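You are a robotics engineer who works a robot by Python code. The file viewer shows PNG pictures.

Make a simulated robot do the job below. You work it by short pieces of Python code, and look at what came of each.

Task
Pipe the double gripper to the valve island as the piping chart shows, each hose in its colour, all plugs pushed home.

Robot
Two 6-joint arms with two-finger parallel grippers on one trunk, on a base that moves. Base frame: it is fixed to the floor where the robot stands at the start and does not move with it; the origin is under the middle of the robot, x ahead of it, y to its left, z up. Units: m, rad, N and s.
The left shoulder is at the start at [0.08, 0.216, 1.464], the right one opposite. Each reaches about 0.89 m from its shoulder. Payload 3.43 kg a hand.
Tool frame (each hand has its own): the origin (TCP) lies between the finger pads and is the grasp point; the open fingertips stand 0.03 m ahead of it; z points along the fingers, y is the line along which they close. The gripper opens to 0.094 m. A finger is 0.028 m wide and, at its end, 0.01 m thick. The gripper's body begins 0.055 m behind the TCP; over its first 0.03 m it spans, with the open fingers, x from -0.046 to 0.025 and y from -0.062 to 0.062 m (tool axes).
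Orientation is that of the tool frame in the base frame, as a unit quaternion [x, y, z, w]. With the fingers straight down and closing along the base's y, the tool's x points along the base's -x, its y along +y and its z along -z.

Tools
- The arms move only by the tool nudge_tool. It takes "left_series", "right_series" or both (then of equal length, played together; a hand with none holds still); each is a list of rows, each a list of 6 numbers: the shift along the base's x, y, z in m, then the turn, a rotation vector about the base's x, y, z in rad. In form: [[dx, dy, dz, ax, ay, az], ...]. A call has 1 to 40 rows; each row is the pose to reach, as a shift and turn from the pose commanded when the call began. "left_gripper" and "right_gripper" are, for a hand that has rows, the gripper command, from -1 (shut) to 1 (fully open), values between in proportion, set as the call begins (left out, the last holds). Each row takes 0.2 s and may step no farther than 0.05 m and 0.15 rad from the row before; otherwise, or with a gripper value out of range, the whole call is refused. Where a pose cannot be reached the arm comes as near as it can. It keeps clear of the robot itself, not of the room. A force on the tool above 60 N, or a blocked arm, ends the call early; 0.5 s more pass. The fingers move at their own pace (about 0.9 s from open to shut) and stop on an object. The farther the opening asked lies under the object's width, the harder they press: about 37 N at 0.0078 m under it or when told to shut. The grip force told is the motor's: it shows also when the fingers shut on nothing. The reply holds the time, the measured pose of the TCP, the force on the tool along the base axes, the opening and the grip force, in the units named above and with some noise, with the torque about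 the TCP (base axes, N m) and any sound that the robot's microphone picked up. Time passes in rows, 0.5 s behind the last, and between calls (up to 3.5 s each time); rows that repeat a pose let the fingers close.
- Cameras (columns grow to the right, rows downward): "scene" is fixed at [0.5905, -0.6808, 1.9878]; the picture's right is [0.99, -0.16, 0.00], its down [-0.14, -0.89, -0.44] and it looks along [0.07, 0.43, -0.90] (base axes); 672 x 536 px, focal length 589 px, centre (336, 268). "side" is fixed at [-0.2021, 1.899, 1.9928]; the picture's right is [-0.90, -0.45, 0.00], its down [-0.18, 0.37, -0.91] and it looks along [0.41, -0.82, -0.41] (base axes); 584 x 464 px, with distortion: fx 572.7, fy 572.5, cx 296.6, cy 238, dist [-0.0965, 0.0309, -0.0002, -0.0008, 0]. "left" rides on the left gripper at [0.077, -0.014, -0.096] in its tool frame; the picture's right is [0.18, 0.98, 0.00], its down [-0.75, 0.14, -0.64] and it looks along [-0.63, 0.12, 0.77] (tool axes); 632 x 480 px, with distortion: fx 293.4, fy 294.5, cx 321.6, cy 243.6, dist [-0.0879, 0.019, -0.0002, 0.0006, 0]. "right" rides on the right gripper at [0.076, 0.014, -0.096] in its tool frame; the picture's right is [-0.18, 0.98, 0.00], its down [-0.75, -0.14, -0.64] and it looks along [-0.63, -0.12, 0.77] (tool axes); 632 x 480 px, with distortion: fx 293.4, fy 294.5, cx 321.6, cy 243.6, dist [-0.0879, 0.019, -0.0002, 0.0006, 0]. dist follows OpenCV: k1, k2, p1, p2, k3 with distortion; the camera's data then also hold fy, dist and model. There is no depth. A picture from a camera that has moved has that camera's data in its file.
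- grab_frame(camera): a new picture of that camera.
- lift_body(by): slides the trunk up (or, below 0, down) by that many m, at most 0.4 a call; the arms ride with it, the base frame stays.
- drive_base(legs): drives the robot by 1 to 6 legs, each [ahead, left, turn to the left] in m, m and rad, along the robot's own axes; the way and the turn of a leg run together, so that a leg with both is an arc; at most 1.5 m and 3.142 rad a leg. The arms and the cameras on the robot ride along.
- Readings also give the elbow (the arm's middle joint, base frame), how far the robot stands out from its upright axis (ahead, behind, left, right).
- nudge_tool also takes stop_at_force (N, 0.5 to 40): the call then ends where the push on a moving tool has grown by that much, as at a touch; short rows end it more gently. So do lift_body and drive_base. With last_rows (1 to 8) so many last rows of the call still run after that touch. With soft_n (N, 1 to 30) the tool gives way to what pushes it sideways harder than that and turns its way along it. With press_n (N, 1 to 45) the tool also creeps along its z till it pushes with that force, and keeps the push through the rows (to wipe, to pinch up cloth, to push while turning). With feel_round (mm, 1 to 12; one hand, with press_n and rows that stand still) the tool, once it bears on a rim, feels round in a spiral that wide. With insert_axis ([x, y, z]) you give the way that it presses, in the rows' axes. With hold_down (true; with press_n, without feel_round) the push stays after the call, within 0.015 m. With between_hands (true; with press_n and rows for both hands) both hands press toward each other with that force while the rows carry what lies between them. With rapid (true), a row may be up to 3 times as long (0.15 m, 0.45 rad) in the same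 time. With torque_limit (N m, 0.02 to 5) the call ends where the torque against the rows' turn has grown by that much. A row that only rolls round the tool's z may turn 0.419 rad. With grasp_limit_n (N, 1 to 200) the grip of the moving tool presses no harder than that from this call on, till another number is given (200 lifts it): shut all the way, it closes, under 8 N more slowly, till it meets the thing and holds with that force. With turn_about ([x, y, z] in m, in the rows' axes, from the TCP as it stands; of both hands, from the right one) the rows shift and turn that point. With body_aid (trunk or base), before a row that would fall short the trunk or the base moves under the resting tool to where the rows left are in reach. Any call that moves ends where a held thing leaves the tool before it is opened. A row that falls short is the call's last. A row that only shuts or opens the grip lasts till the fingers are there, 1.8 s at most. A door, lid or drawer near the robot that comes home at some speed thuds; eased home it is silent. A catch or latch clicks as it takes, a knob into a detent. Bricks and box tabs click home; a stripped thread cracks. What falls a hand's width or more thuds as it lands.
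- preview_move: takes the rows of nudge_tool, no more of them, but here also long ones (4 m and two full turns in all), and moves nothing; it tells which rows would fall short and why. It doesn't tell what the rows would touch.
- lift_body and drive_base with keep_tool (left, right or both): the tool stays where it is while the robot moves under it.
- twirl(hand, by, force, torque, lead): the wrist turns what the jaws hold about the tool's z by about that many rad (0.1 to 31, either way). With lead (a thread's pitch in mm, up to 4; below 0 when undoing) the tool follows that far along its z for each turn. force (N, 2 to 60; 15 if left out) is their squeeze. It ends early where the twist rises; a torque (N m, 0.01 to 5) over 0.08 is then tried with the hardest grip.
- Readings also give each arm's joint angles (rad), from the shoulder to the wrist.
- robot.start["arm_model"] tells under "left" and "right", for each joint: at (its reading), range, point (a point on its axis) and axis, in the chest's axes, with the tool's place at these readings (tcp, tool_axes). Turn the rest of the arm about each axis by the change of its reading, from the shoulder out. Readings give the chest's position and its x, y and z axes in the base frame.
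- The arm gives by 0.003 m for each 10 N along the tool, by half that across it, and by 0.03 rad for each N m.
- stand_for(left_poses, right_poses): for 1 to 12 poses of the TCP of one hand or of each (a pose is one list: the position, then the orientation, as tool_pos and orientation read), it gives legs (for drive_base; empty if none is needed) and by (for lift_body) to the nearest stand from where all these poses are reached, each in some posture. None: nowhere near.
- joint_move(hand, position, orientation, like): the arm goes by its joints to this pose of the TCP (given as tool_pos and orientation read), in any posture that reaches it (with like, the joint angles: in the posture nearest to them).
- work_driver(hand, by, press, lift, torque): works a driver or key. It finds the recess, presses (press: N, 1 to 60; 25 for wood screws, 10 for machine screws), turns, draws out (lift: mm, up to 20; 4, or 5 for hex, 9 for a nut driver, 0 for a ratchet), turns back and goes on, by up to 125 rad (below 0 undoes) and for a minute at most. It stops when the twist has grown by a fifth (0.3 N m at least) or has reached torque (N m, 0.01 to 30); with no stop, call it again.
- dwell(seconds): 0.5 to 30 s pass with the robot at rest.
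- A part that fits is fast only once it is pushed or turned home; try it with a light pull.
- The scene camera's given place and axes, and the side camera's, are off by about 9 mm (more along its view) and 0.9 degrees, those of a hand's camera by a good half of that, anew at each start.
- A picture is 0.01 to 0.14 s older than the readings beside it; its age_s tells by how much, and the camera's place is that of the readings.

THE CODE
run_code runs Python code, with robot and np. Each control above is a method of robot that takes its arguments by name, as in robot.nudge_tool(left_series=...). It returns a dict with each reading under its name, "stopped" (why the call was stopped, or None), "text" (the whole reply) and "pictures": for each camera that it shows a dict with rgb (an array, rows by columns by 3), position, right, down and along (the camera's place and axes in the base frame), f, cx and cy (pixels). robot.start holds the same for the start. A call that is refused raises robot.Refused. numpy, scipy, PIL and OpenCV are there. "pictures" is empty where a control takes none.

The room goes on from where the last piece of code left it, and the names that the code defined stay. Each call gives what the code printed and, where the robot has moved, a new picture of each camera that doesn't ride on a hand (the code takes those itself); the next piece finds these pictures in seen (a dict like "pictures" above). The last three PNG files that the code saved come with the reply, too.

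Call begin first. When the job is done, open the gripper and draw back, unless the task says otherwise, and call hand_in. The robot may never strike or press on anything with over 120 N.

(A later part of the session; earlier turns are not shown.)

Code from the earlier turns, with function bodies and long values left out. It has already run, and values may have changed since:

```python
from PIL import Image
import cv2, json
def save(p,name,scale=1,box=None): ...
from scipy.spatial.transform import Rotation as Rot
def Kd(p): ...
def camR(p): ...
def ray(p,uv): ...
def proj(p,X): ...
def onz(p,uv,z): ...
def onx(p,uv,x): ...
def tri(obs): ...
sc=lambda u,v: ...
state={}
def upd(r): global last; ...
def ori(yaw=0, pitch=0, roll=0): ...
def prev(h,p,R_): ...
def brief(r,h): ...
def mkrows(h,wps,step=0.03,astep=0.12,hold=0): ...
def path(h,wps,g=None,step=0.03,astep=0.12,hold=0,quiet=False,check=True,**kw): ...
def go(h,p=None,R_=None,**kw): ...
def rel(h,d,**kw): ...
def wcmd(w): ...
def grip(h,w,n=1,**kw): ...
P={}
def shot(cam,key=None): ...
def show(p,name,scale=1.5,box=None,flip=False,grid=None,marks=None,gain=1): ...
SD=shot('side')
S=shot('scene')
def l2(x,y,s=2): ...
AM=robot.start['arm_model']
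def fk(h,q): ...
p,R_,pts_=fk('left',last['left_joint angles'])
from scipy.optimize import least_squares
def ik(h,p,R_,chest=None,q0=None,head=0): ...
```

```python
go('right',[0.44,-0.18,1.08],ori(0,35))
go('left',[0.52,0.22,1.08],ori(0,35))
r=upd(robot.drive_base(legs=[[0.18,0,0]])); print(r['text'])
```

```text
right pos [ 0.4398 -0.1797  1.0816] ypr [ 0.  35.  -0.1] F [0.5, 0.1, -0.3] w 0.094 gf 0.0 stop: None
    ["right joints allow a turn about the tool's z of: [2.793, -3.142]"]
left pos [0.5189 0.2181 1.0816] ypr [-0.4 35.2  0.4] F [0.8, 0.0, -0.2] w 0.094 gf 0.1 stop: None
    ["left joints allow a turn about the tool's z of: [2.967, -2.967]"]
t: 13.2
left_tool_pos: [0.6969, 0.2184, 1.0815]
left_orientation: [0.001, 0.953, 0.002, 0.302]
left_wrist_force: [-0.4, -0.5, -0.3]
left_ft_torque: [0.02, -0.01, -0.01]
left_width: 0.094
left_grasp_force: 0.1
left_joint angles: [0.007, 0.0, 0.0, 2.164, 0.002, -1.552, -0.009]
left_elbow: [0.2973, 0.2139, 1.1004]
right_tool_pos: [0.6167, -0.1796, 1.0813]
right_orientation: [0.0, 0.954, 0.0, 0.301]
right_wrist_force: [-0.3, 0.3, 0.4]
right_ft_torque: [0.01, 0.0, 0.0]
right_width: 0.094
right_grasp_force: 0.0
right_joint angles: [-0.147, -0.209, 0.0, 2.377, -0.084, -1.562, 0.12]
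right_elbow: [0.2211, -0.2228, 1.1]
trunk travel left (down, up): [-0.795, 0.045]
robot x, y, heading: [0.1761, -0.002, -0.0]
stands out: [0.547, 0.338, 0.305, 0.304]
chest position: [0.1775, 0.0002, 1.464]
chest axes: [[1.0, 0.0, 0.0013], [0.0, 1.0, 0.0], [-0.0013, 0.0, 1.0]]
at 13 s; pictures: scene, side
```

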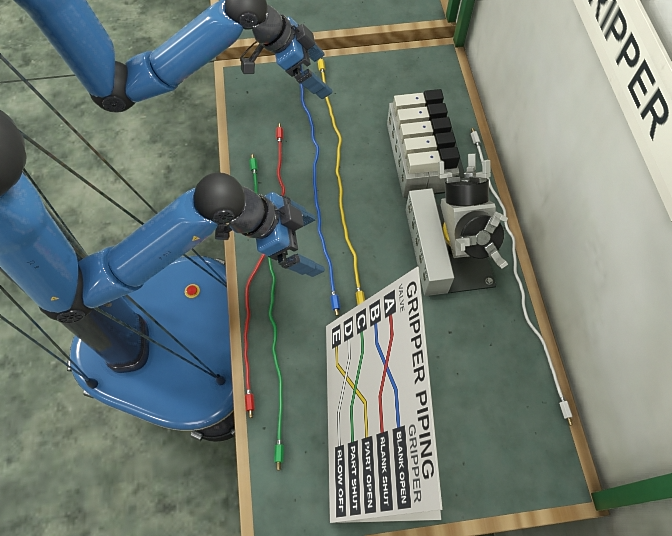

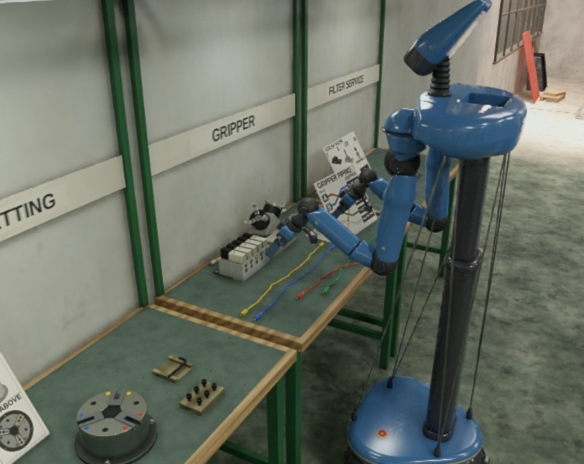

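```python
go('right',[0.55,-0.27,1.08],ori(0,25),quiet=True)
def settle(s=0.6):
    return upd(robot.dwell(seconds=s))
views=[([0.76,0.12,1.04],0,20),([0.78,0.12,0.96],0,30),([0.805,0.10,0.945],0,15),([0.775,0.16,0.96],-28,30),([0.775,0.06,0.96],25,30),([0.78,0.0,0.96],0,25),([0.76,-0.04,0.98],-25,35)]
for i,(p,y,pt) in enumerate(views):
    go('left',p,ori(y,pt),quiet=True); settle(); shot('left','LC%d'%i)
def mosaic(keys,name,cols=3,scale=0.8):
    ims=[Image.fromarray(P[k]['rgb']).rotate(180).resize((int(632*scale),int(480*scale))) for k in keys]
    w,h=ims[0].size; M=Image.new('RGB',(w*cols,h*(-(-len(ims)//cols))))
    for i,im in enumerate(ims): M.paste(im,(w*(i%cols),h*(i//cols)))
    M.save(name)
mosaic(['LC%d'%i for i in range(7)],'m.png')
show(P['LC2'],'z.png',6,(200,150,400,300),flip=True,grid=20)
```

```text
at 28 s; pictures: scene, side, m.png, z.png
```

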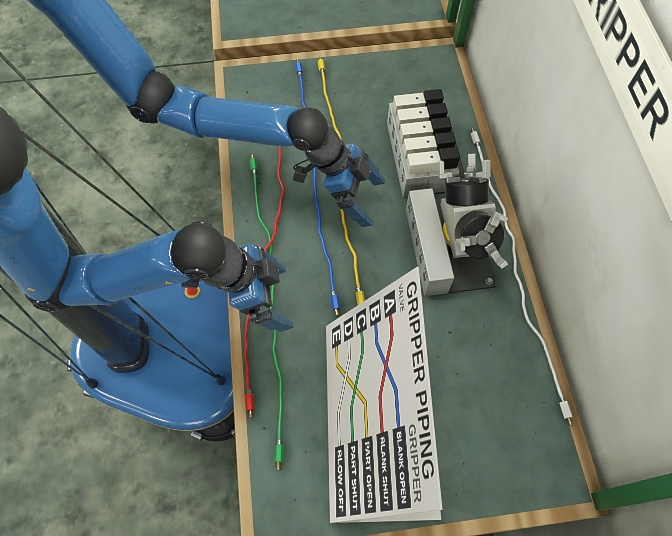

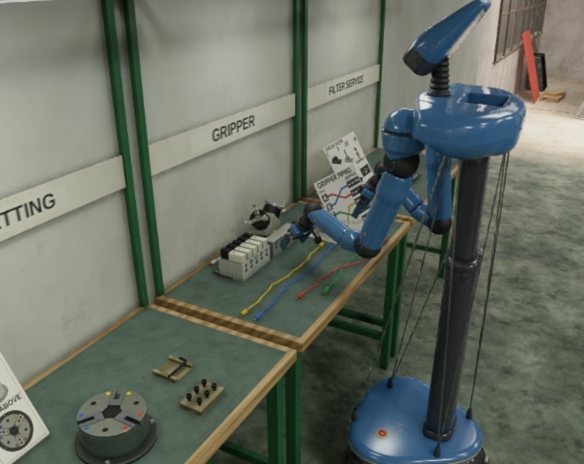

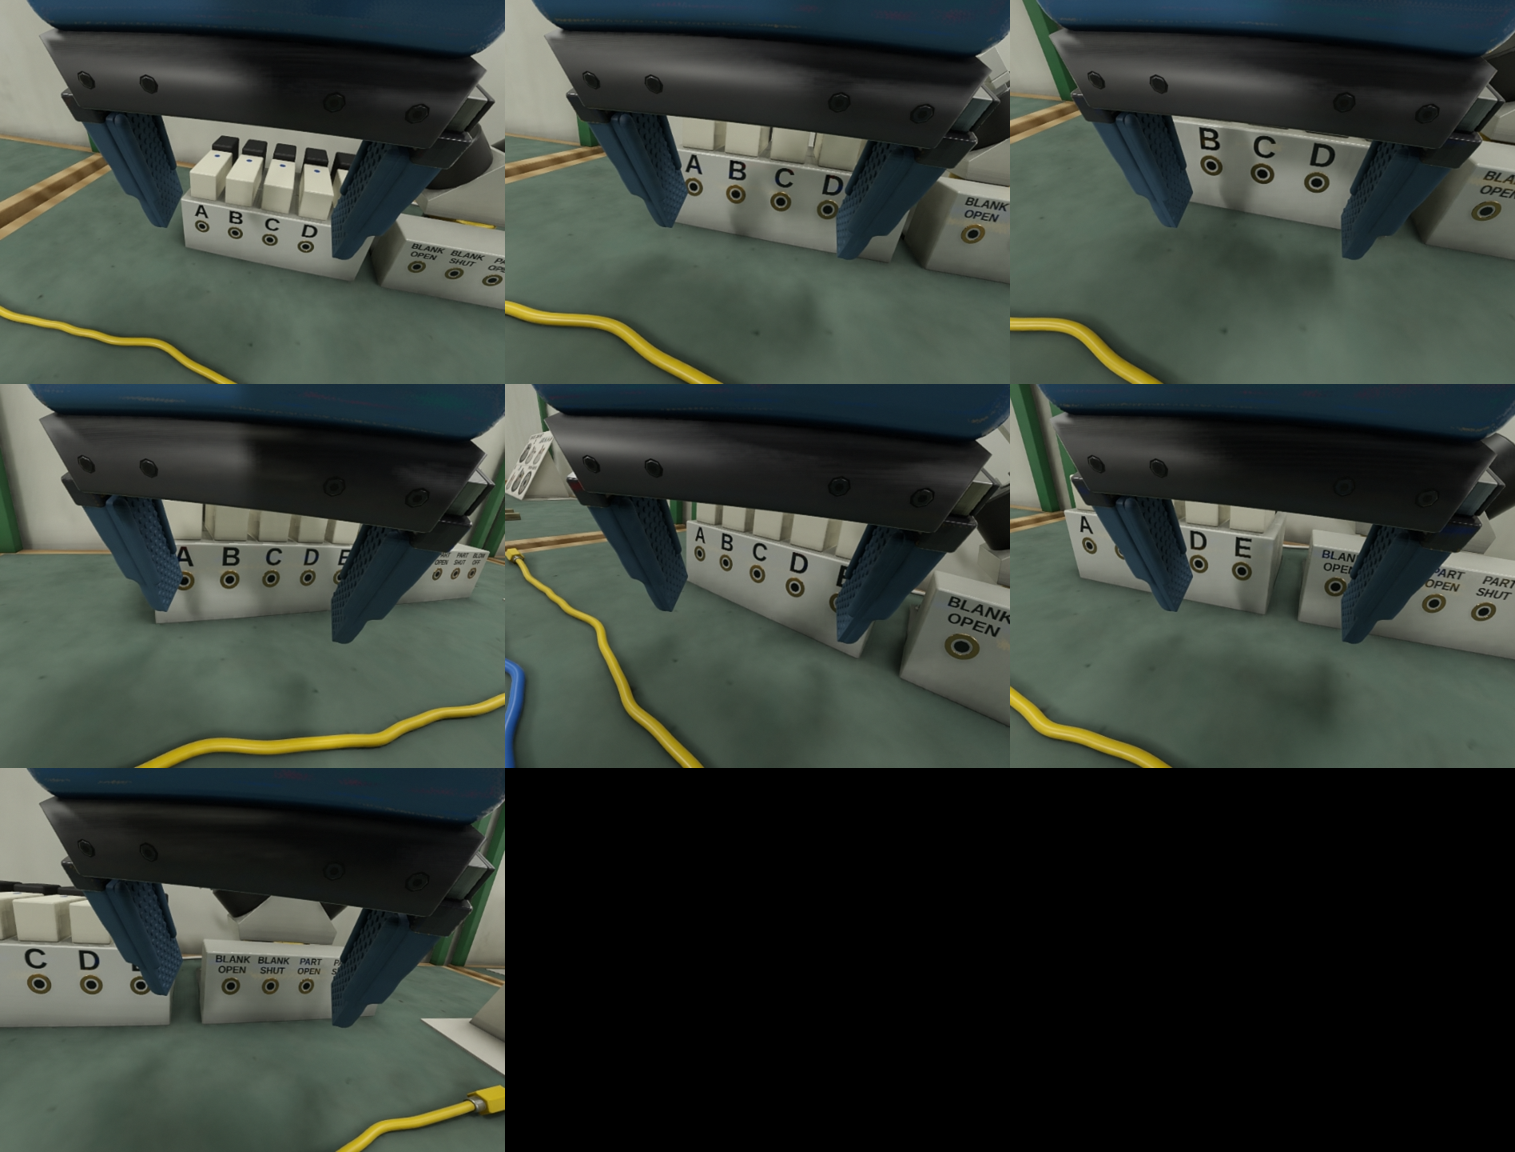

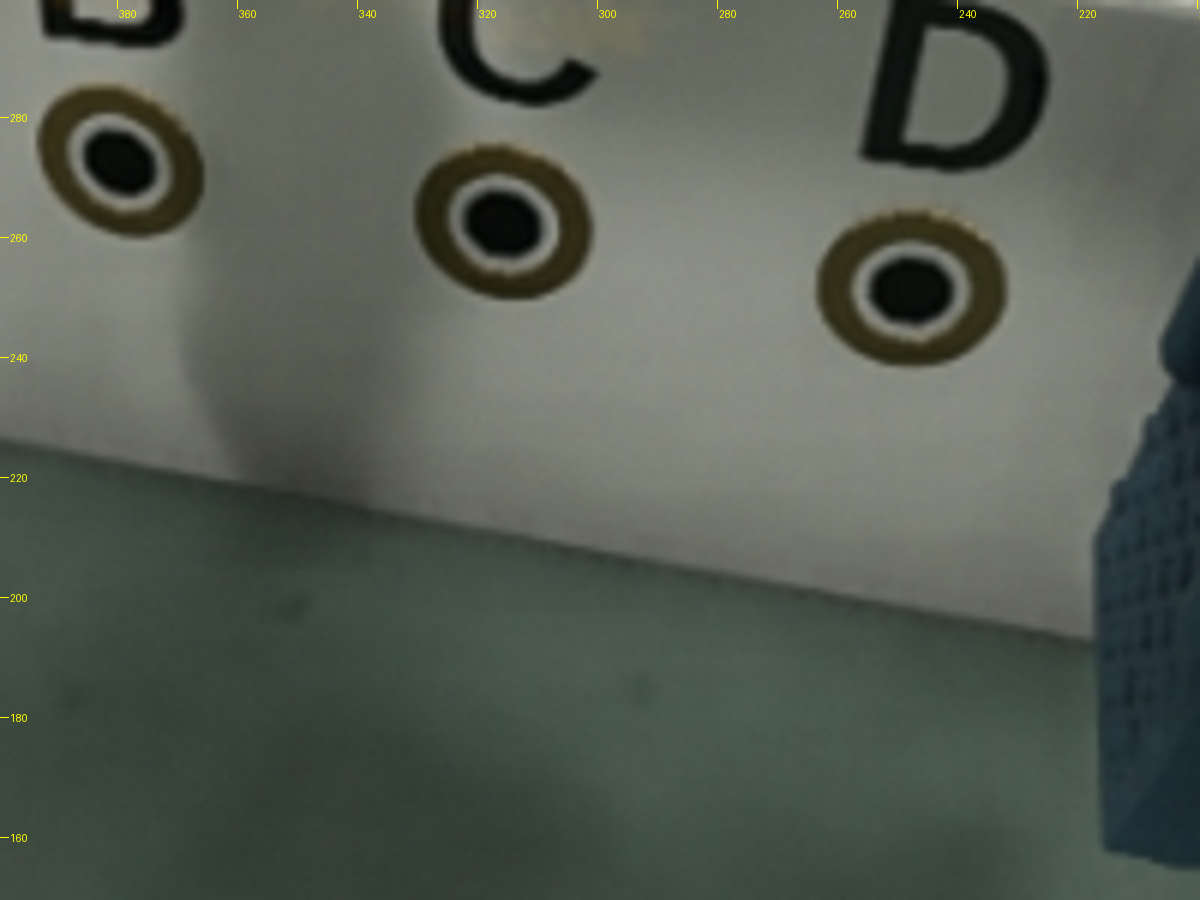

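```python
go('left',[0.70,0.25,1.05],ori(0,25),quiet=True)
views=[([0.74,-0.12,1.04],0,20),([0.78,-0.12,0.96],0,30),([0.805,-0.14,0.945],0,15),([0.775,-0.08,0.96],-28,30),([0.775,-0.12,0.96],20,30),([0.78,-0.02,0.96],0,25),([0.76,0.03,0.98],25,35)]
go('right',[0.60,-0.13,1.06],ori(0,20),quiet=True)
for i,(p,y,pt) in enumerate(views):
    if i==5: go('left',[0.68,0.33,1.05],ori(0,25),quiet=True)
    go('right',p,ori(y,pt),quiet=True); settle(); shot('right','RC%d'%i)
go('right',[0.70,-0.12,1.06],ori(0,25),quiet=True)
mosaic(['RC%d'%i for i in range(7)],'m.png')
```

```text
at 49 s; pictures: scene, side, m.png
```

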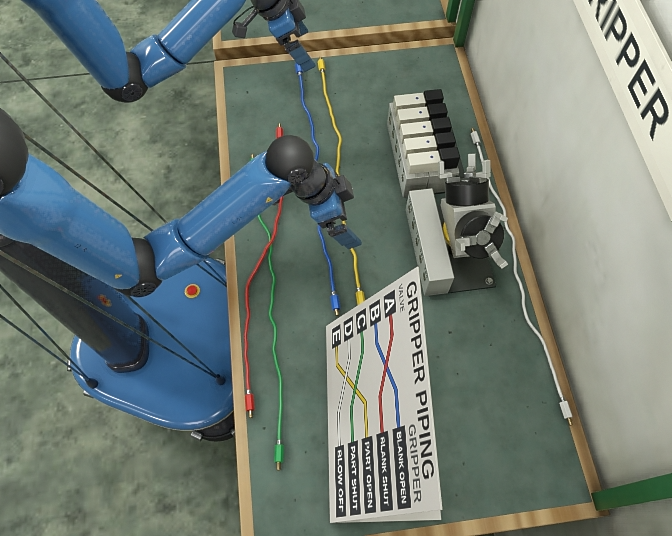

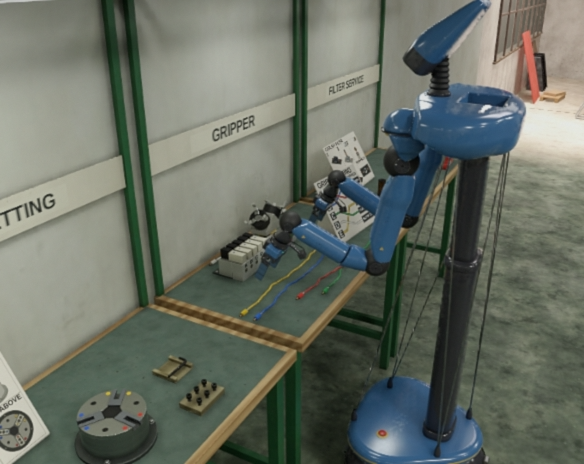

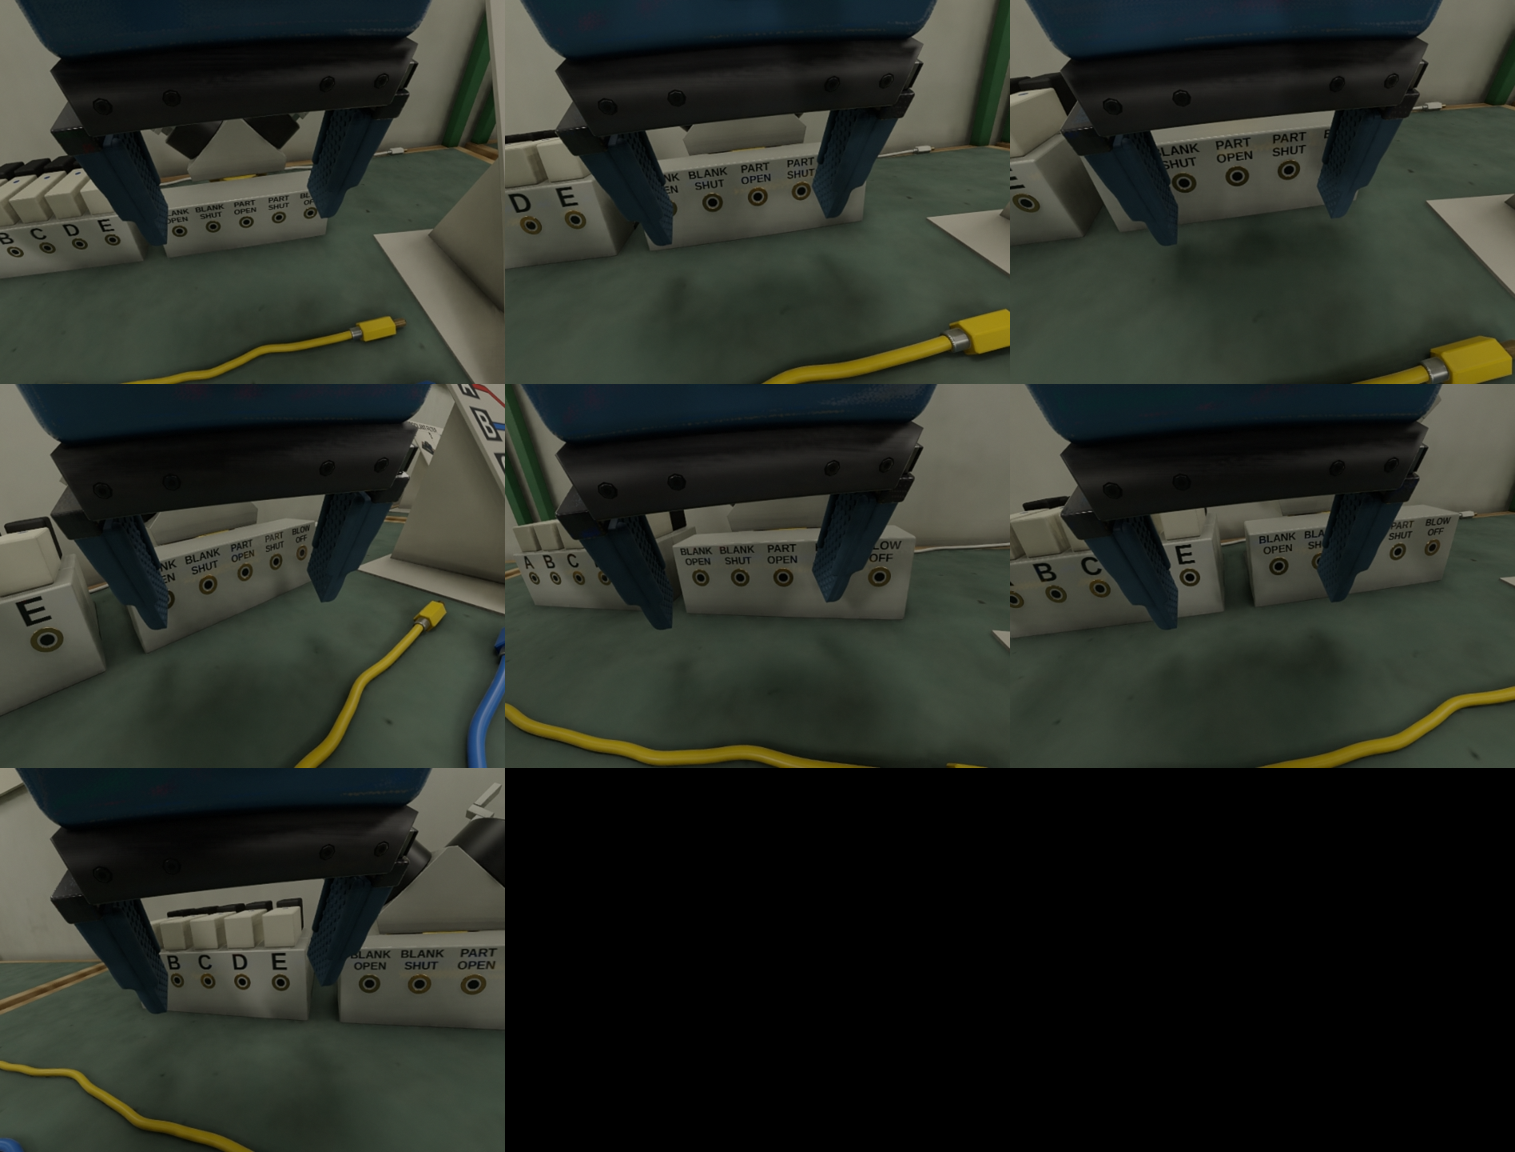

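```python
names=['A','B','C','D','E','BO','BS','PO','PS','BL']
ports={n:np.array([0.853,y,0.923]) for n,y in zip(names,[0.182,0.142,0.102,0.062,0.022,-0.062,-0.102,-0.142,-0.182,-0.222])}
def rect(p,c,half=0.022,res=0.00025):
    n=int(round(half/res)); g=np.arange(-n,n+1)*res
    Y,Z=np.meshgrid(-g,-g)
    X=np.stack([np.full(Y.size,c[0]),c[1]+Y.ravel(),c[2]+Z.ravel()],1)
    uv=proj(p,X).reshape(len(g),len(g),2).astype(np.float32)
    return cv2.remap(p['rgb'],uv[...,0],uv[...,1],cv2.INTER_CUBIC,borderValue=0),n,res
def tmpl(res=0.00025):
    n=int(0.0105/res); g=np.arange(-n,n+1)*res; Y,Z=np.meshgrid(g,g); r=np.hypot(Y,Z)
    t=np.where(r<0.0039,0.05,np.where(r<0.0053,0.95,np.where(r<0.0087,0.25,1.0))).astype(np.float32)
    return cv2.GaussianBlur(t,(0,0),1.8),n
TT,tn=tmpl()
def findport(p,c,half=0.022):
    uv=proj(p,c)[0]
    if not(5<uv[0]<627 and 5<uv[1]<475) or (c-p['position'])@p['along']<0.03: return None,0
    im,n,res=rect(p,c,half); m=cv2.matchTemplate(im[...,2].astype(np.float32),TT,cv2.TM_CCOEFF_NORMED)
    _,s,_,(x,y)=cv2.minMaxLoc(m)
    if not(0<x<m.shape[1]-1 and 0<y<m.shape[0]-1): return None,0
    sub=lambda a,b,c:0.5*(a-c)/(a-2*b+c)
    xf=x+sub(*m[y,x-1:x+2]); yf=y+sub(*m[y-1:y+2,x])
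    X=c+np.array([0,-(xf+tn-n)*res,-(yf+tn-n)*res])
    return proj(p,X)[0],s
obs=[]
keys=['L1','L2']+['LC%d'%i for i in range(7)]+['RC%d'%i for i in range(7)]
for k in keys:
    o=[]
    for n in names:
        uv,s=findport(P[k],ports[n])
        if s>0.8: obs.append((k,n,uv)); o.append('%s:%.2f'%(n,s))
    print(k,o)
def corr(p,c):
    q=dict(p); R0=camR(p); q['position']=np.array(p['position'])+R0@c[:3]
    R1=R0@Rot.from_rotvec(c[3:6]).as_matrix(); q['right'],q['down'],q['along']=R1.T; return q
def res_(x):
    cl,cr=x[:6],x[6:12]; X=x[12:42].reshape(10,3); out=[]
    cams={k:corr(P[k],cl if k[0]=='L' else cr) for k in keys}
    for k,n,uv in obs: out+=list(proj(cams[k],X[names.index(n)])[0]-uv)
    pri=np.r_[cl[:3]/0.004,cl[3:]/0.008,cr[:3]/0.004,cr[3:]/0.008]*0.5
    return np.r_[out,pri]
x0=np.r_[np.zeros(12),np.array([ports[n] for n in names]).ravel()]
s=least_squares(res_,x0,loss='soft_l1',x_scale=0.001)
print(s.x[:6],s.x[6:12]); print(s.x[12:].reshape(10,3))
e=s.fun[:-12].reshape(-1,2); print('rms',np.sqrt((e**2).mean()))
for k in keys: print(k,e[[o[0]==k for o in obs]].mean(0),e[[o[0]==k for o in obs]].std(0))
```

```text
L1 ['A:0.98', 'B:0.97', 'C:0.96', 'D:0.96', 'BO:0.92', 'BS:0.90', 'PO:0.85']
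L2 ['A:0.93', 'B:0.95', 'C:0.96', 'D:0.94', 'BO:0.89']
LC0 ['A:0.98', 'B:0.98', 'C:0.97', 'D:0.96', 'BO:0.92', 'BS:0.89']
LC1 ['A:0.89', 'B:0.94', 'C:0.95', 'D:0.94', 'BO:0.88']
LC2 ['B:0.94', 'C:0.95', 'D:0.97', 'BO:0.89']
LC3 ['A:0.80', 'B:0.96', 'C:0.95', 'D:0.94', 'PO:0.84']
LC4 ['A:0.98', 'B:0.98', 'C:0.98', 'D:0.98', 'BO:0.92']
LC5 ['A:0.98', 'D:0.92', 'E:0.92', 'BO:0.90', 'PO:0.86', 'PS:0.84']
LC6 ['C:0.98', 'D:0.97', 'BO:0.92', 'BS:0.90', 'PO:0.88']
RC0 ['D:0.96', 'E:0.95', 'BO:0.97', 'BS:0.98', 'PO:0.98']
RC1 ['D:0.96', 'E:0.96', 'BS:0.96', 'PO:0.98', 'PS:0.96']
RC2 ['BS:0.93']
RC3 ['E:0.95', 'BS:0.98', 'PO:0.96', 'PS:0.95', 'BL:0.92']
RC4 ['A:0.94', 'B:0.95', 'C:0.96', 'BO:0.98']
RC5 ['B:0.96', 'C:0.97', 'E:0.97', 'BL:0.93']
RC6 ['B:0.97', 'C:0.98', 'D:0.97', 'E:0.98']
[ 0.0013 -0.0025  0.0078  0.0026 -0.0012 -0.0048] [-0.0043 -0.0038 -0.002   0.011  -0.0029  0.0024]
[[ 0.8615  0.1846  0.9214]
 [ 0.8605  0.1447  0.9213]
 [ 0.8591  0.1047  0.9212]
 [ 0.8588  0.0646  0.9207]
 [ 0.8586  0.0252  0.9201]
 [ 0.8538 -0.0555  0.9208]
 [ 0.8515 -0.0952  0.9211]
 [ 0.8504 -0.1353  0.9209]
 [ 0.8492 -0.1754  0.9205]
 [ 0.8453 -0.2134  0.921 ]]
rms 0.7432848503131484
L1 [-0.0613 -0.4559] [0.154 0.152]
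L2 [-2.3506  0.4963] [0.4841 0.1809]
LC0 [0.1253 0.1573] [0.179  0.2749]
LC1 [0.4937 0.0164] [0.3322 0.1197]
LC2 [-0.3935 -1.4452] [0.2373 0.1435]
LC3 [ 0.7204 -0.1975] [0.3568 0.0357]
LC4 [1.0465 1.7085] [0.3751 0.1817]
LC5 [-0.3325  0.0992] [0.2781 0.2885]
LC6 [-0.0216 -0.1673] [0.2764 0.045 ]
RC0 [-0.0775  0.0826] [0.1143 0.3259]
RC1 [ 0.5589 -0.1062] [0.4053 0.2019]
RC2 [-0.8021  0.2805] [0. 0.]
RC3 [0.2893 0.0698] [0.4307 0.367 ]
RC4 [-0.5931 -0.3232] [0.6724 0.2961]
RC5 [-0.0344  0.5666] [0.0589 0.4182]
RC6 [-0.2546 -0.3395] [0.3229 0.2092]
at 49 s; pictures: none, as the robot has not moved
```

```python
CC={'L':s.x[:6].copy(),'R':s.x[6:12].copy()}
for n,X in zip(names,s.x[12:].reshape(10,3)): ports[n]=X.copy()
obs=[]
for k in keys:
    pc=corr(P[k],CC[k[0]])
    for n in names:
        uv,sc_=findport(pc,ports[n],0.016)
        if sc_>0.9: obs.append((k,n,uv))
print(len(obs))
def res2(x):
    cl,cr=x[:6],x[6:12]; X=x[12:42].reshape(10,3); V=x[42:].reshape(-1,6); out=[]
    cams={k:corr(corr(P[k],cl if k[0]=='L' else cr),V[i]) for i,k in enumerate(keys)}
    for k in keys:
        o=[(names.index(n),uv) for kk,n,uv in obs if kk==k]
        if o: out+=list(((proj(cams[k],X[[i for i,_ in o]])-np.array([u for _,u in o]))/0.12).ravel())
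    pri=np.r_[cl[:3]/0.004,cl[3:]/0.008,cr[:3]/0.004,cr[3:]/0.008,(V[:,:3]/0.0005).ravel(),(V[:,3:]/0.0015).ravel()]
    return np.r_[out,pri]
x0=np.r_[s.x,np.zeros(6*len(keys))]
s2=least_squares(res2,x0,loss='soft_l1',f_scale=2,x_scale=0.001)
print(s2.x[:6],s2.x[6:12]); print(s2.x[12:42].reshape(10,3))
print('rms px',np.sqrt((s2.fun[:2*len(obs)]**2).mean())*0.12)
print(s2.x[42:].reshape(-1,6)*1000)
C=np.linalg.inv(s2.jac.T@s2.jac); print('sd',np.sqrt(np.diag(C))[:18])
```

```text
87
[ 0.0024 -0.0021  0.0071  0.0024 -0.0007 -0.0051] [-0.0046 -0.0057 -0.0024  0.0014  0.0029  0.0026]
[[ 0.8614  0.1861  0.9219]
 [ 0.8601  0.146   0.9218]
 [ 0.8588  0.106   0.9216]
 [ 0.8574  0.0659  0.9216]
 [ 0.8557  0.0257  0.9216]
 [ 0.8531 -0.0541  0.9214]
 [ 0.8516 -0.094   0.9214]
 [ 0.8501 -0.1339  0.9214]
 [ 0.8486 -0.1736  0.9214]
 [ 0.8472 -0.2132  0.9213]]
rms px 0.02854270492659716
[[-0.2095 -0.2691  0.3751  0.3248  0.559  -0.4325]
 [-1.1506  0.4728 -0.6219 -0.4941 -1.3664 -1.4754]
 [ 0.143  -0.016   0.2264  0.0361  0.0807 -0.3375]
 [ 0.2236  0.033   0.2986 -0.1472  0.2893  0.582 ]
 [-0.1303 -0.893  -0.4068  0.998   0.0416  0.1454]
 [ 0.3023 -0.2578 -0.2651  0.58   -0.3008  0.2931]
 [ 0.6233  1.1611 -0.0482 -1.5541  1.3691 -0.3334]
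 [ 0.0207  0.1013  0.4367 -0.1839 -0.8214  0.9325]
 [-0.0733 -0.1601  0.0343  0.4077  0.1054  0.3531]
 [-0.5517 -0.3354 -0.5058  1.4619  1.2998  0.3538]
 [ 0.6295  0.1749 -0.7501 -0.4206  0.7281 -1.2453]
 [-0.1454  0.4299  0.1457 -0.6092 -0.2226  0.2448]
 [ 0.3384 -0.0321  0.3118 -0.3778  0.3543 -0.5512]
 [-0.4149 -0.3524  0.119   0.6569 -2.2083 -0.0711]
 [ 0.1481  0.4571  0.2742 -0.8598 -0.0582 -0.0313]
 [-0.0517 -0.4024  0.194   0.3083 -0.0938  1.4256]]
sd [0.0006 0.0011 0.0007 0.0021 0.0018 0.0019 0.0006 0.0011 0.0007 0.0022 0.002  0.002  0.0008 0.0007 0.0011 0.0007 0.0007 0.0011]
at 49 s; pictures: none, as the robot has not moved
```

```python
CC={'L':s2.x[:6].copy(),'R':s2.x[6:12].copy()}
for n,X in zip(names,s2.x[12:42].reshape(10,3)): ports[n]=X.copy()
YAW=-2.04
AX=np.array([np.cos(np.radians(YAW)),np.sin(np.radians(YAW)),0]); LAT=np.array([-AX[1],AX[0],0])
def cshot(h,key=None):
    p=shot(h); q=corr(p,CC[h[0].upper()])
    if key: P[key]=q
    return q
def t2w(p,X): return p['tcp'][0]+p['tcp'][1].apply(np.array(X,float))
for k in('LC1','RC1'):
    p=corr(P[k],CC[k[0]])
    m=proj(p,t2w(p,[[x,y,z] for x in(-0.014,0.014) for y in(-0.047,0.047) for z in(0,0.03)]))
    show(p,k+'.png',3.5,(100,130,530,350),flip=True,marks=m,gain=2)
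for pt in (0,20,30):
  for ch in ([0.18,0,1.464],[0.18,0,1.3],[0.24,0,1.3],[0.28,0,1.3]):
    q,e,pp=ik('left',[1.05,0.13,0.91],Rot.from_euler('y',-pt,degrees=True)*ori(90,15),ch)
    print(pt,ch,round(e,3),q,pp[3],pp[5])
```

```text
0 [0.18, 0, 1.464] 0.149 [-0.1562  0.9959  0.      0.218  -0.2528 -0.8451  1.8064] [0.5801 0.1652 1.2983] [0.8612 0.1209 1.1526]
0 [0.18, 0, 1.3] 0.102 [-0.1654  1.2038  0.      0.218  -0.2484 -1.1333  1.7659] [0.6065 0.1577 1.2048] [0.9108 0.107  1.1211]
0 [0.24, 0, 1.3] 0.06 [-0.1831  1.1994  0.      0.218  -0.2522 -1.2648  1.7857] [0.665  0.1517 1.2032] [0.968  0.0956 1.1182]
0 [0.28, 0, 1.3] 0.033 [-0.196   1.1941  0.      0.218  -0.2545 -1.3544  1.8001] [0.7036 0.1474 1.2014] [1.0055 0.0875 1.1146]
20 [0.18, 0, 1.464] 0.116 [-0.1645  0.9572  0.      0.218  -0.3738 -0.6434  1.9674] [0.5731 0.1636 1.2859] [0.8481 0.118  1.1294]
20 [0.18, 0, 1.3] 0.062 [-0.178   1.1701  0.      0.218  -0.3452 -0.9312  1.9034] [0.6024 0.154  1.193 ] [0.9031 0.0999 1.0989]
20 [0.24, 0, 1.3] 0.017 [-0.2028  1.1676  0.      0.218  -0.36   -1.0659  1.934 ] [0.6605 0.1456 1.1921] [0.9596 0.0841 1.0973]
20 [0.28, 0, 1.3] 0.0 [-0.2192  0.9672  0.      0.6288 -0.341  -1.3253  1.8746] [0.6715 0.1462 1.1251] [0.9823 0.077  1.0961]
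30 [0.18, 0, 1.464] 0.104 [-0.1692  0.9337  0.      0.218  -0.4811 -0.5382  2.0936] [0.5686 0.1629 1.2784] [0.8397 0.1166 1.1154]
30 [0.18, 0, 1.3] 0.044 [-0.1863  1.1465  0.      0.218  -0.4282 -0.8191  2.0055] [0.5993 0.1516 1.1848] [0.8973 0.0955 1.0836]
30 [0.24, 0, 1.3] 0.0 [-0.2163  1.077   0.      0.3581 -0.4322 -1.0176  2.0089] [0.6486 0.1434 1.1611] [0.951  0.077  1.0815]
30 [0.28, 0, 1.3] 0.0 [-0.2304  0.8082  0.      0.8937 -0.3892 -1.2681  1.9063] [0.6398 0.15   1.0767] [0.951  0.077  1.0815]
at 49 s; pictures: LC1.png, RC1.png
```

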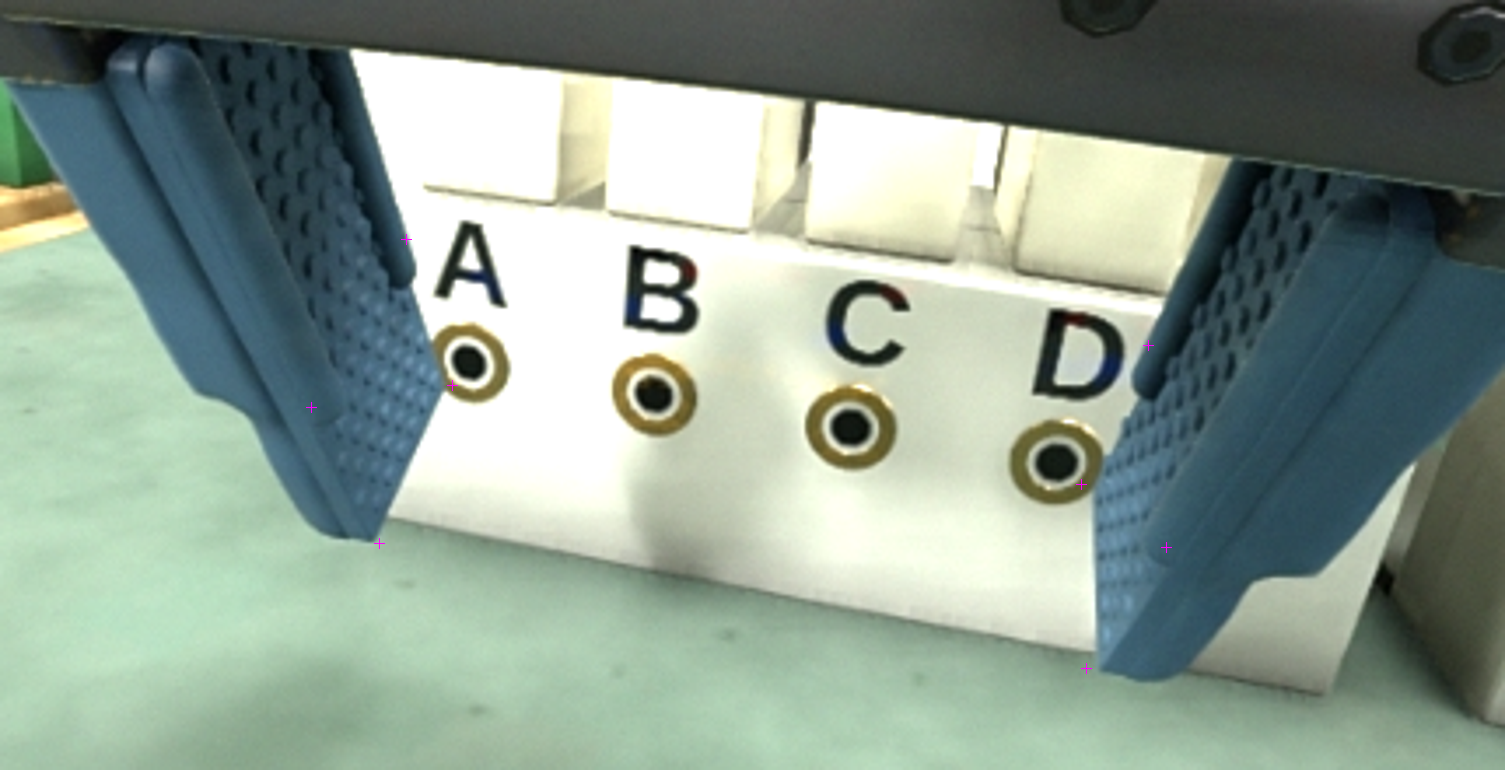

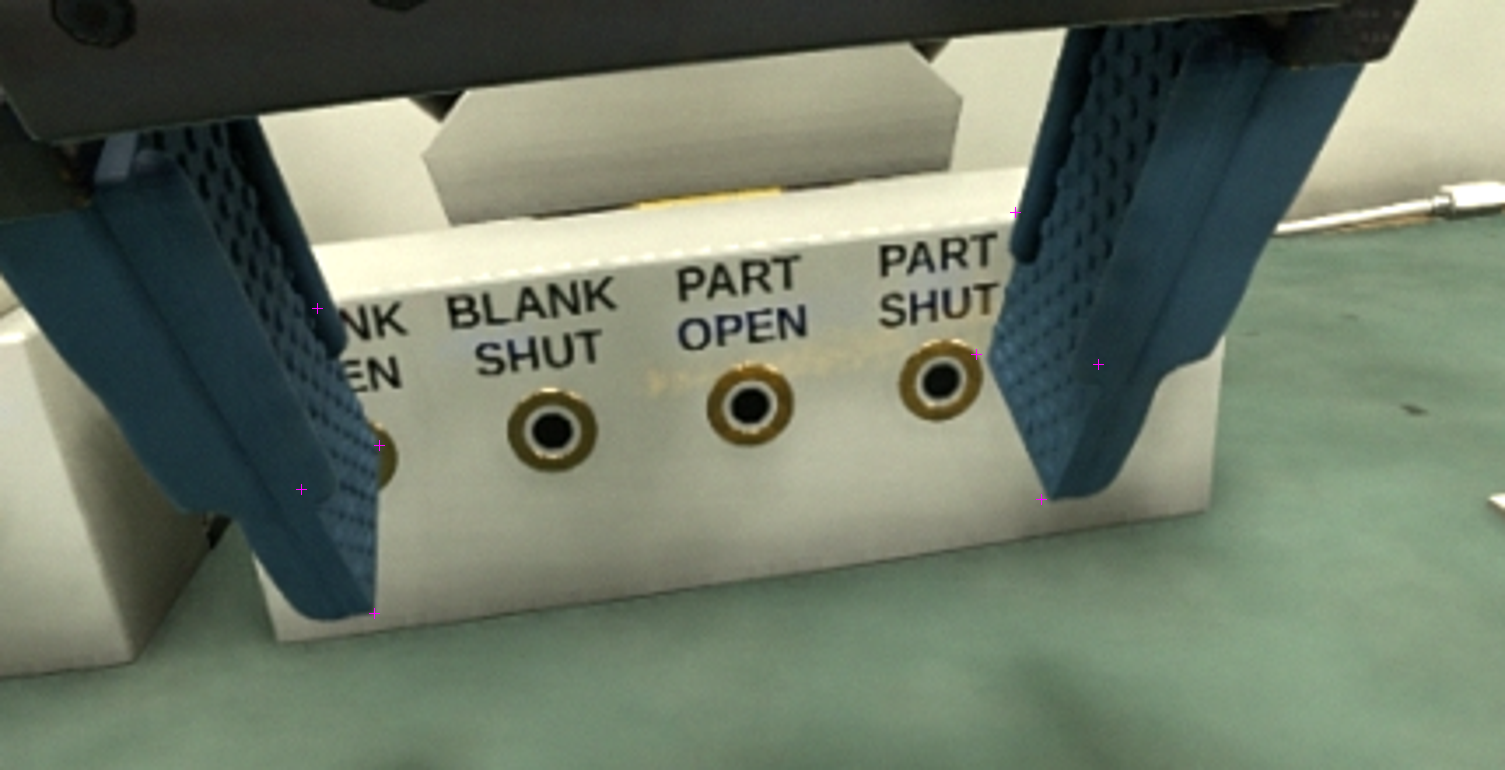

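```python
go('right',[0.55,-0.20,1.08],ori(0,20),quiet=True)
go('left',[0.85,0.33,1.10],ori(-30,40)); settle(); cshot('left','W1')
go('left',[0.90,0.30,1.16],ori(-35,35)); settle(); cshot('left','W2')
show(P['W1'],'a.png',2,flip=True,grid=50);show(P['W2'],'b.png',2,flip=True,grid=50)
show(S,'c.png',6,(380,70,540,250),grid=20)
```

```text
left pos [0.8512 0.3319 1.0975] ypr [-30.4  40.    0.1] F [0.2, 0.2, -0.2] w 0.094 gf 0.1 stop: None
    ["left joints allow a turn about the tool's z of: [2.094, -3.665]"]
left pos [0.901  0.2977 1.1637] ypr [-34.7  35.   -0.3] F [0.3, 0.2, -0.4] w 0.094 gf 0.0 stop: None
    ["left joints allow a turn about the tool's z of: [2.269, -3.665]"]
at 54 s; pictures: scene, side, a.png, b.png, c.png
```

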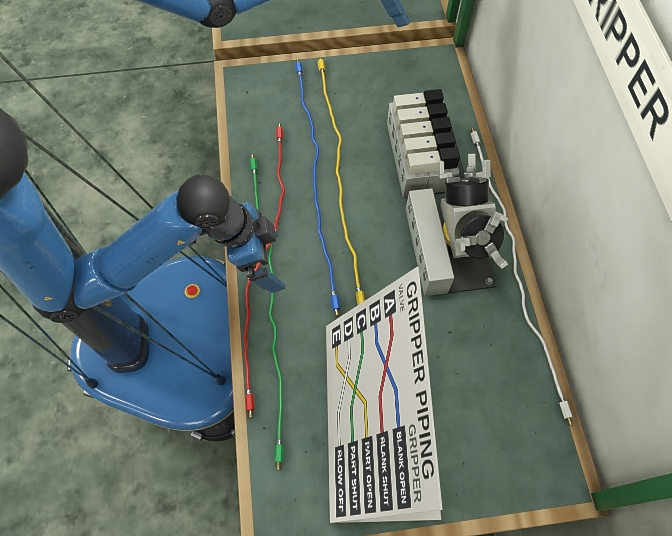

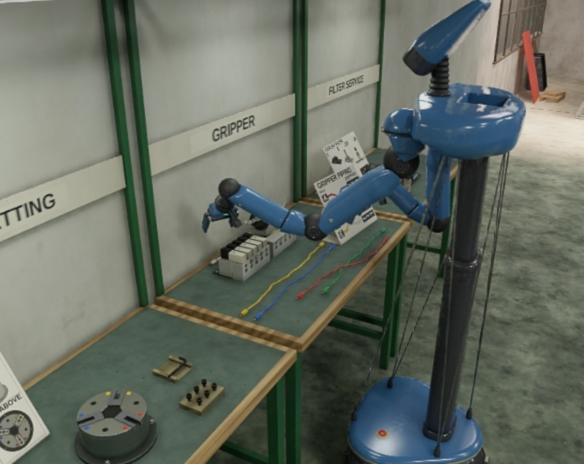

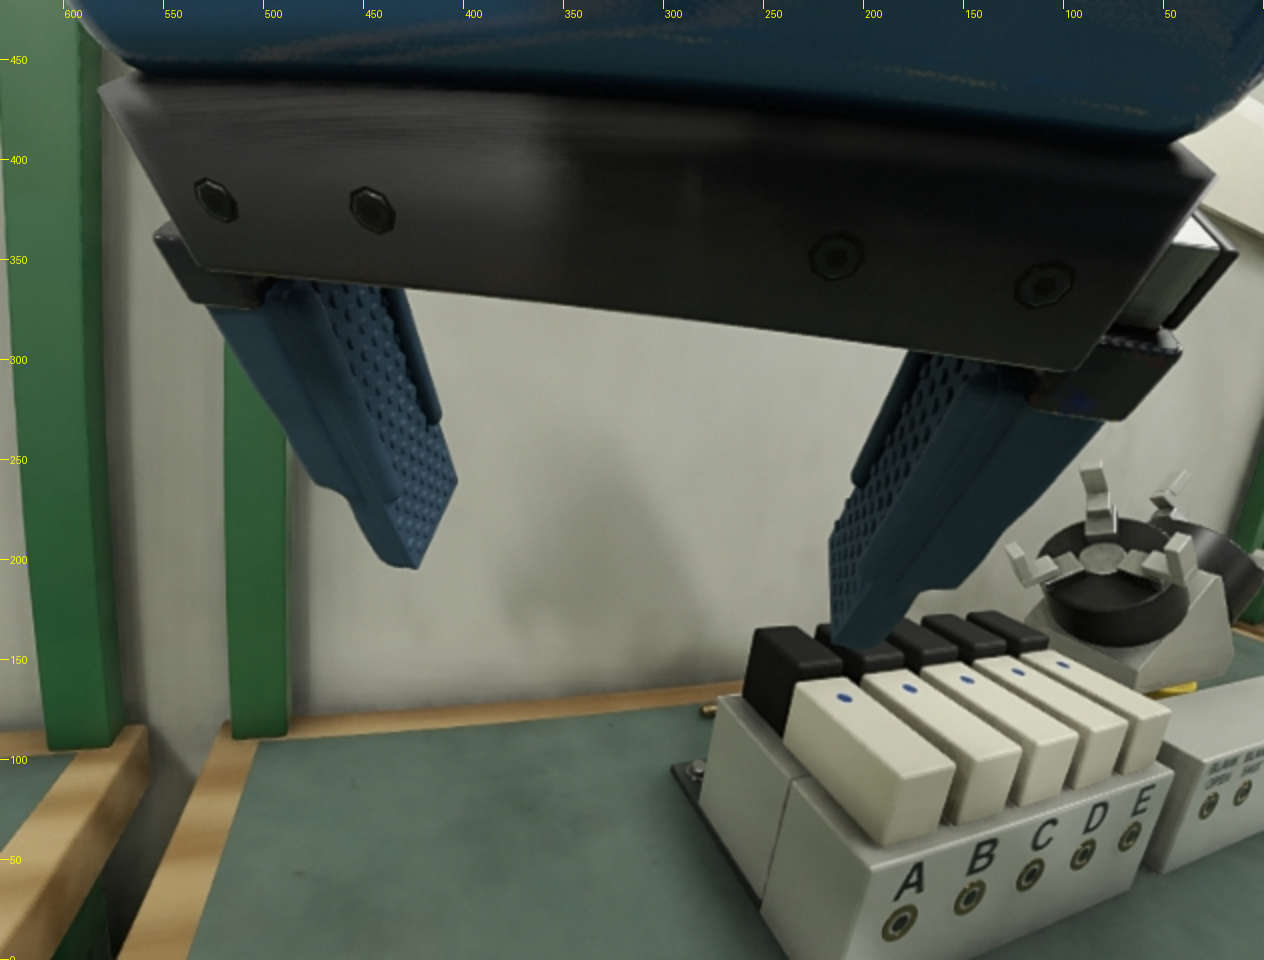

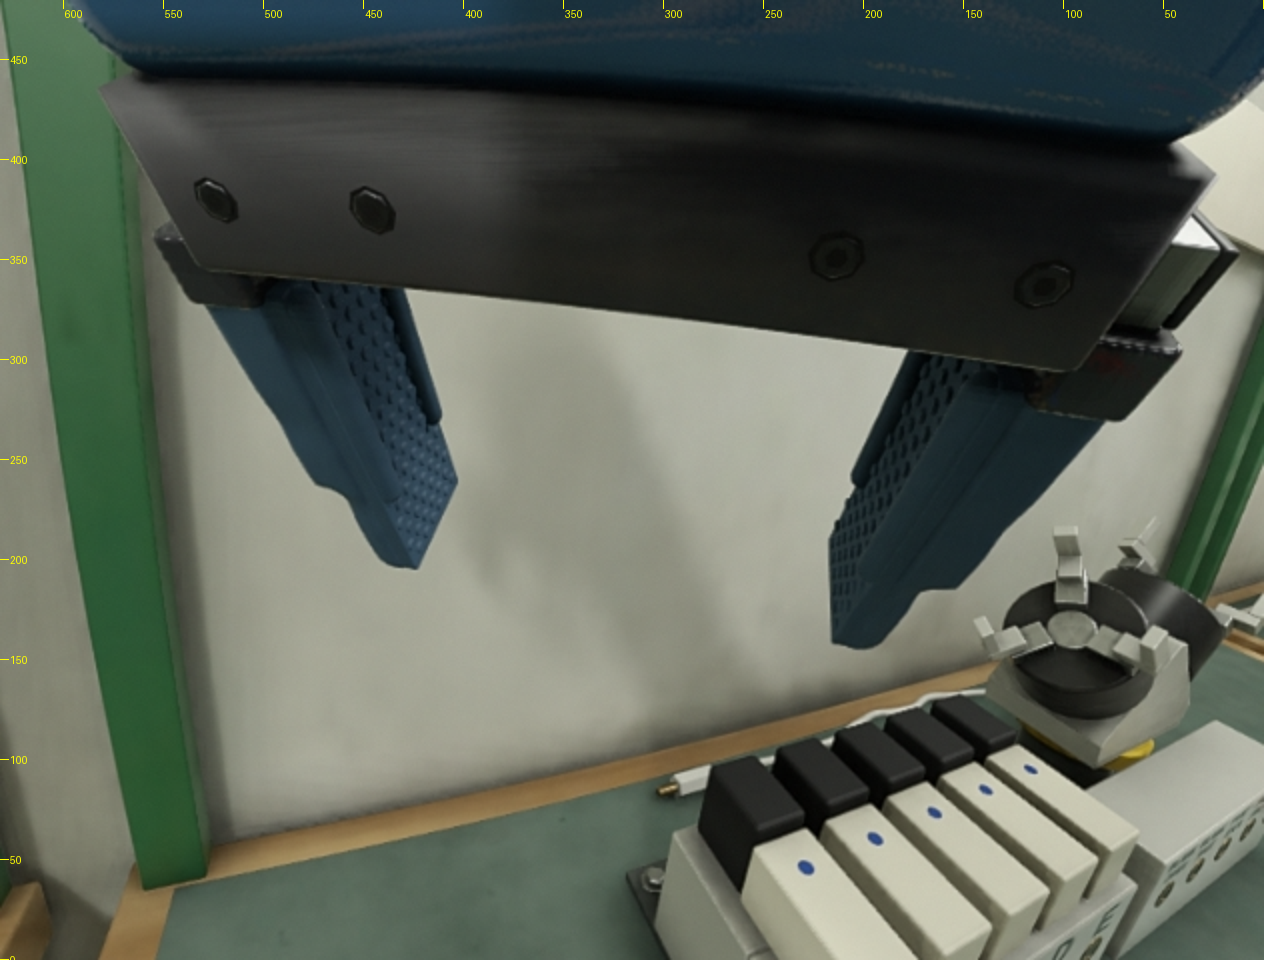

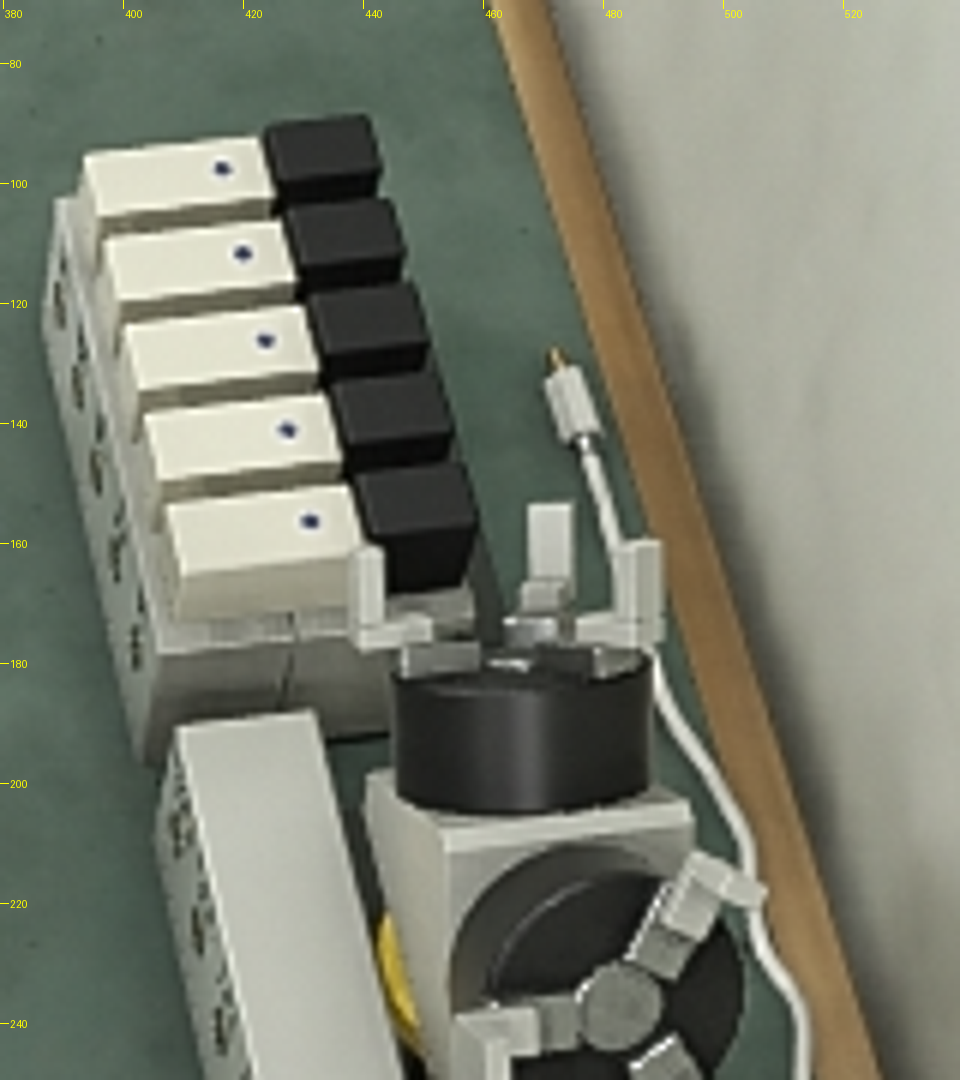

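```python
W1,W2=P['W1'],P['W2']
c6=lambda x,y:(380+x/6-0.5,70+y/6-0.5)
L_={'dotA':((845,697),(806,867),(222,168)),'dotE':((1063,664),(1030,769),(311,521)),'wtip':((702,712),(660,793),(556,350)),
'solA_backleft':((755,629),(713,761),(370,116)),'solE_backright':((1003,611),(963,696),None),'bolt':((695,768),(654,878),None),'plate':((671,767),(626,871),None),
'jawtop':((1093,463),(1066,528),None),'jawback':((1012,544),(980,619),None),'post':((288,736),(207,877),None),'posttop':((233,739),(143,890),None)}
T3={}
for k,(a,b,c) in L_.items():
    X,e=tri([(W1,l2(*a)),(W2,l2(*b))]); T3[k]=X
    print(k,X,e, None if c is None else (proj(S,X)[0]-c6(*c)))
for uv in[(300,816),(500,782),(700,738),(950,678)]: print('back edge',onz(W2,l2(*uv),0.8815))
for uv in[(300,836),(500,782),(700,738),(950,678)]: pass
```

```text
dotA [0.916  0.1849 0.9879] [0.0008, 0.0008] [ 4.046  -1.4619]
dotE [0.9112 0.025  0.9873] [0.0008, 0.0008] [ 3.7124 -1.2501]
wtip [1.0577 0.1578 0.8847] [0.0001, 0.0001] [4.1234 0.3999]
solA_backleft [0.9789 0.1894 0.9901] [0.0002, 0.0002] [6.9533 1.4917]
solE_backright [0.9613 0.0126 0.996 ] [0.0025, 0.0025] None
bolt [0.9996 0.1961 0.8899] [0.0003, 0.0003] None
plate [1.0161 0.2033 0.8794] [0.0007, 0.0007] None
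jawtop [ 0.976  -0.0774  1.0932] [0.001, 0.001] None
jawback [ 0.9814 -0.015   1.0333] [0.0009, 0.0009] None
post [1.0853 0.4231 0.8819] [0.0007, 0.0007] None
posttop [1.0867 0.4525 0.8819] [0.0006, 0.0006] None
back edge [1.1145 0.3782 0.8815]
back edge [1.1052 0.2556 0.8815]
back edge [1.098  0.0981 0.8815]
back edge [ 1.0806 -0.1952  0.8815]
at 54 s; pictures: none, as the robot has not moved
```

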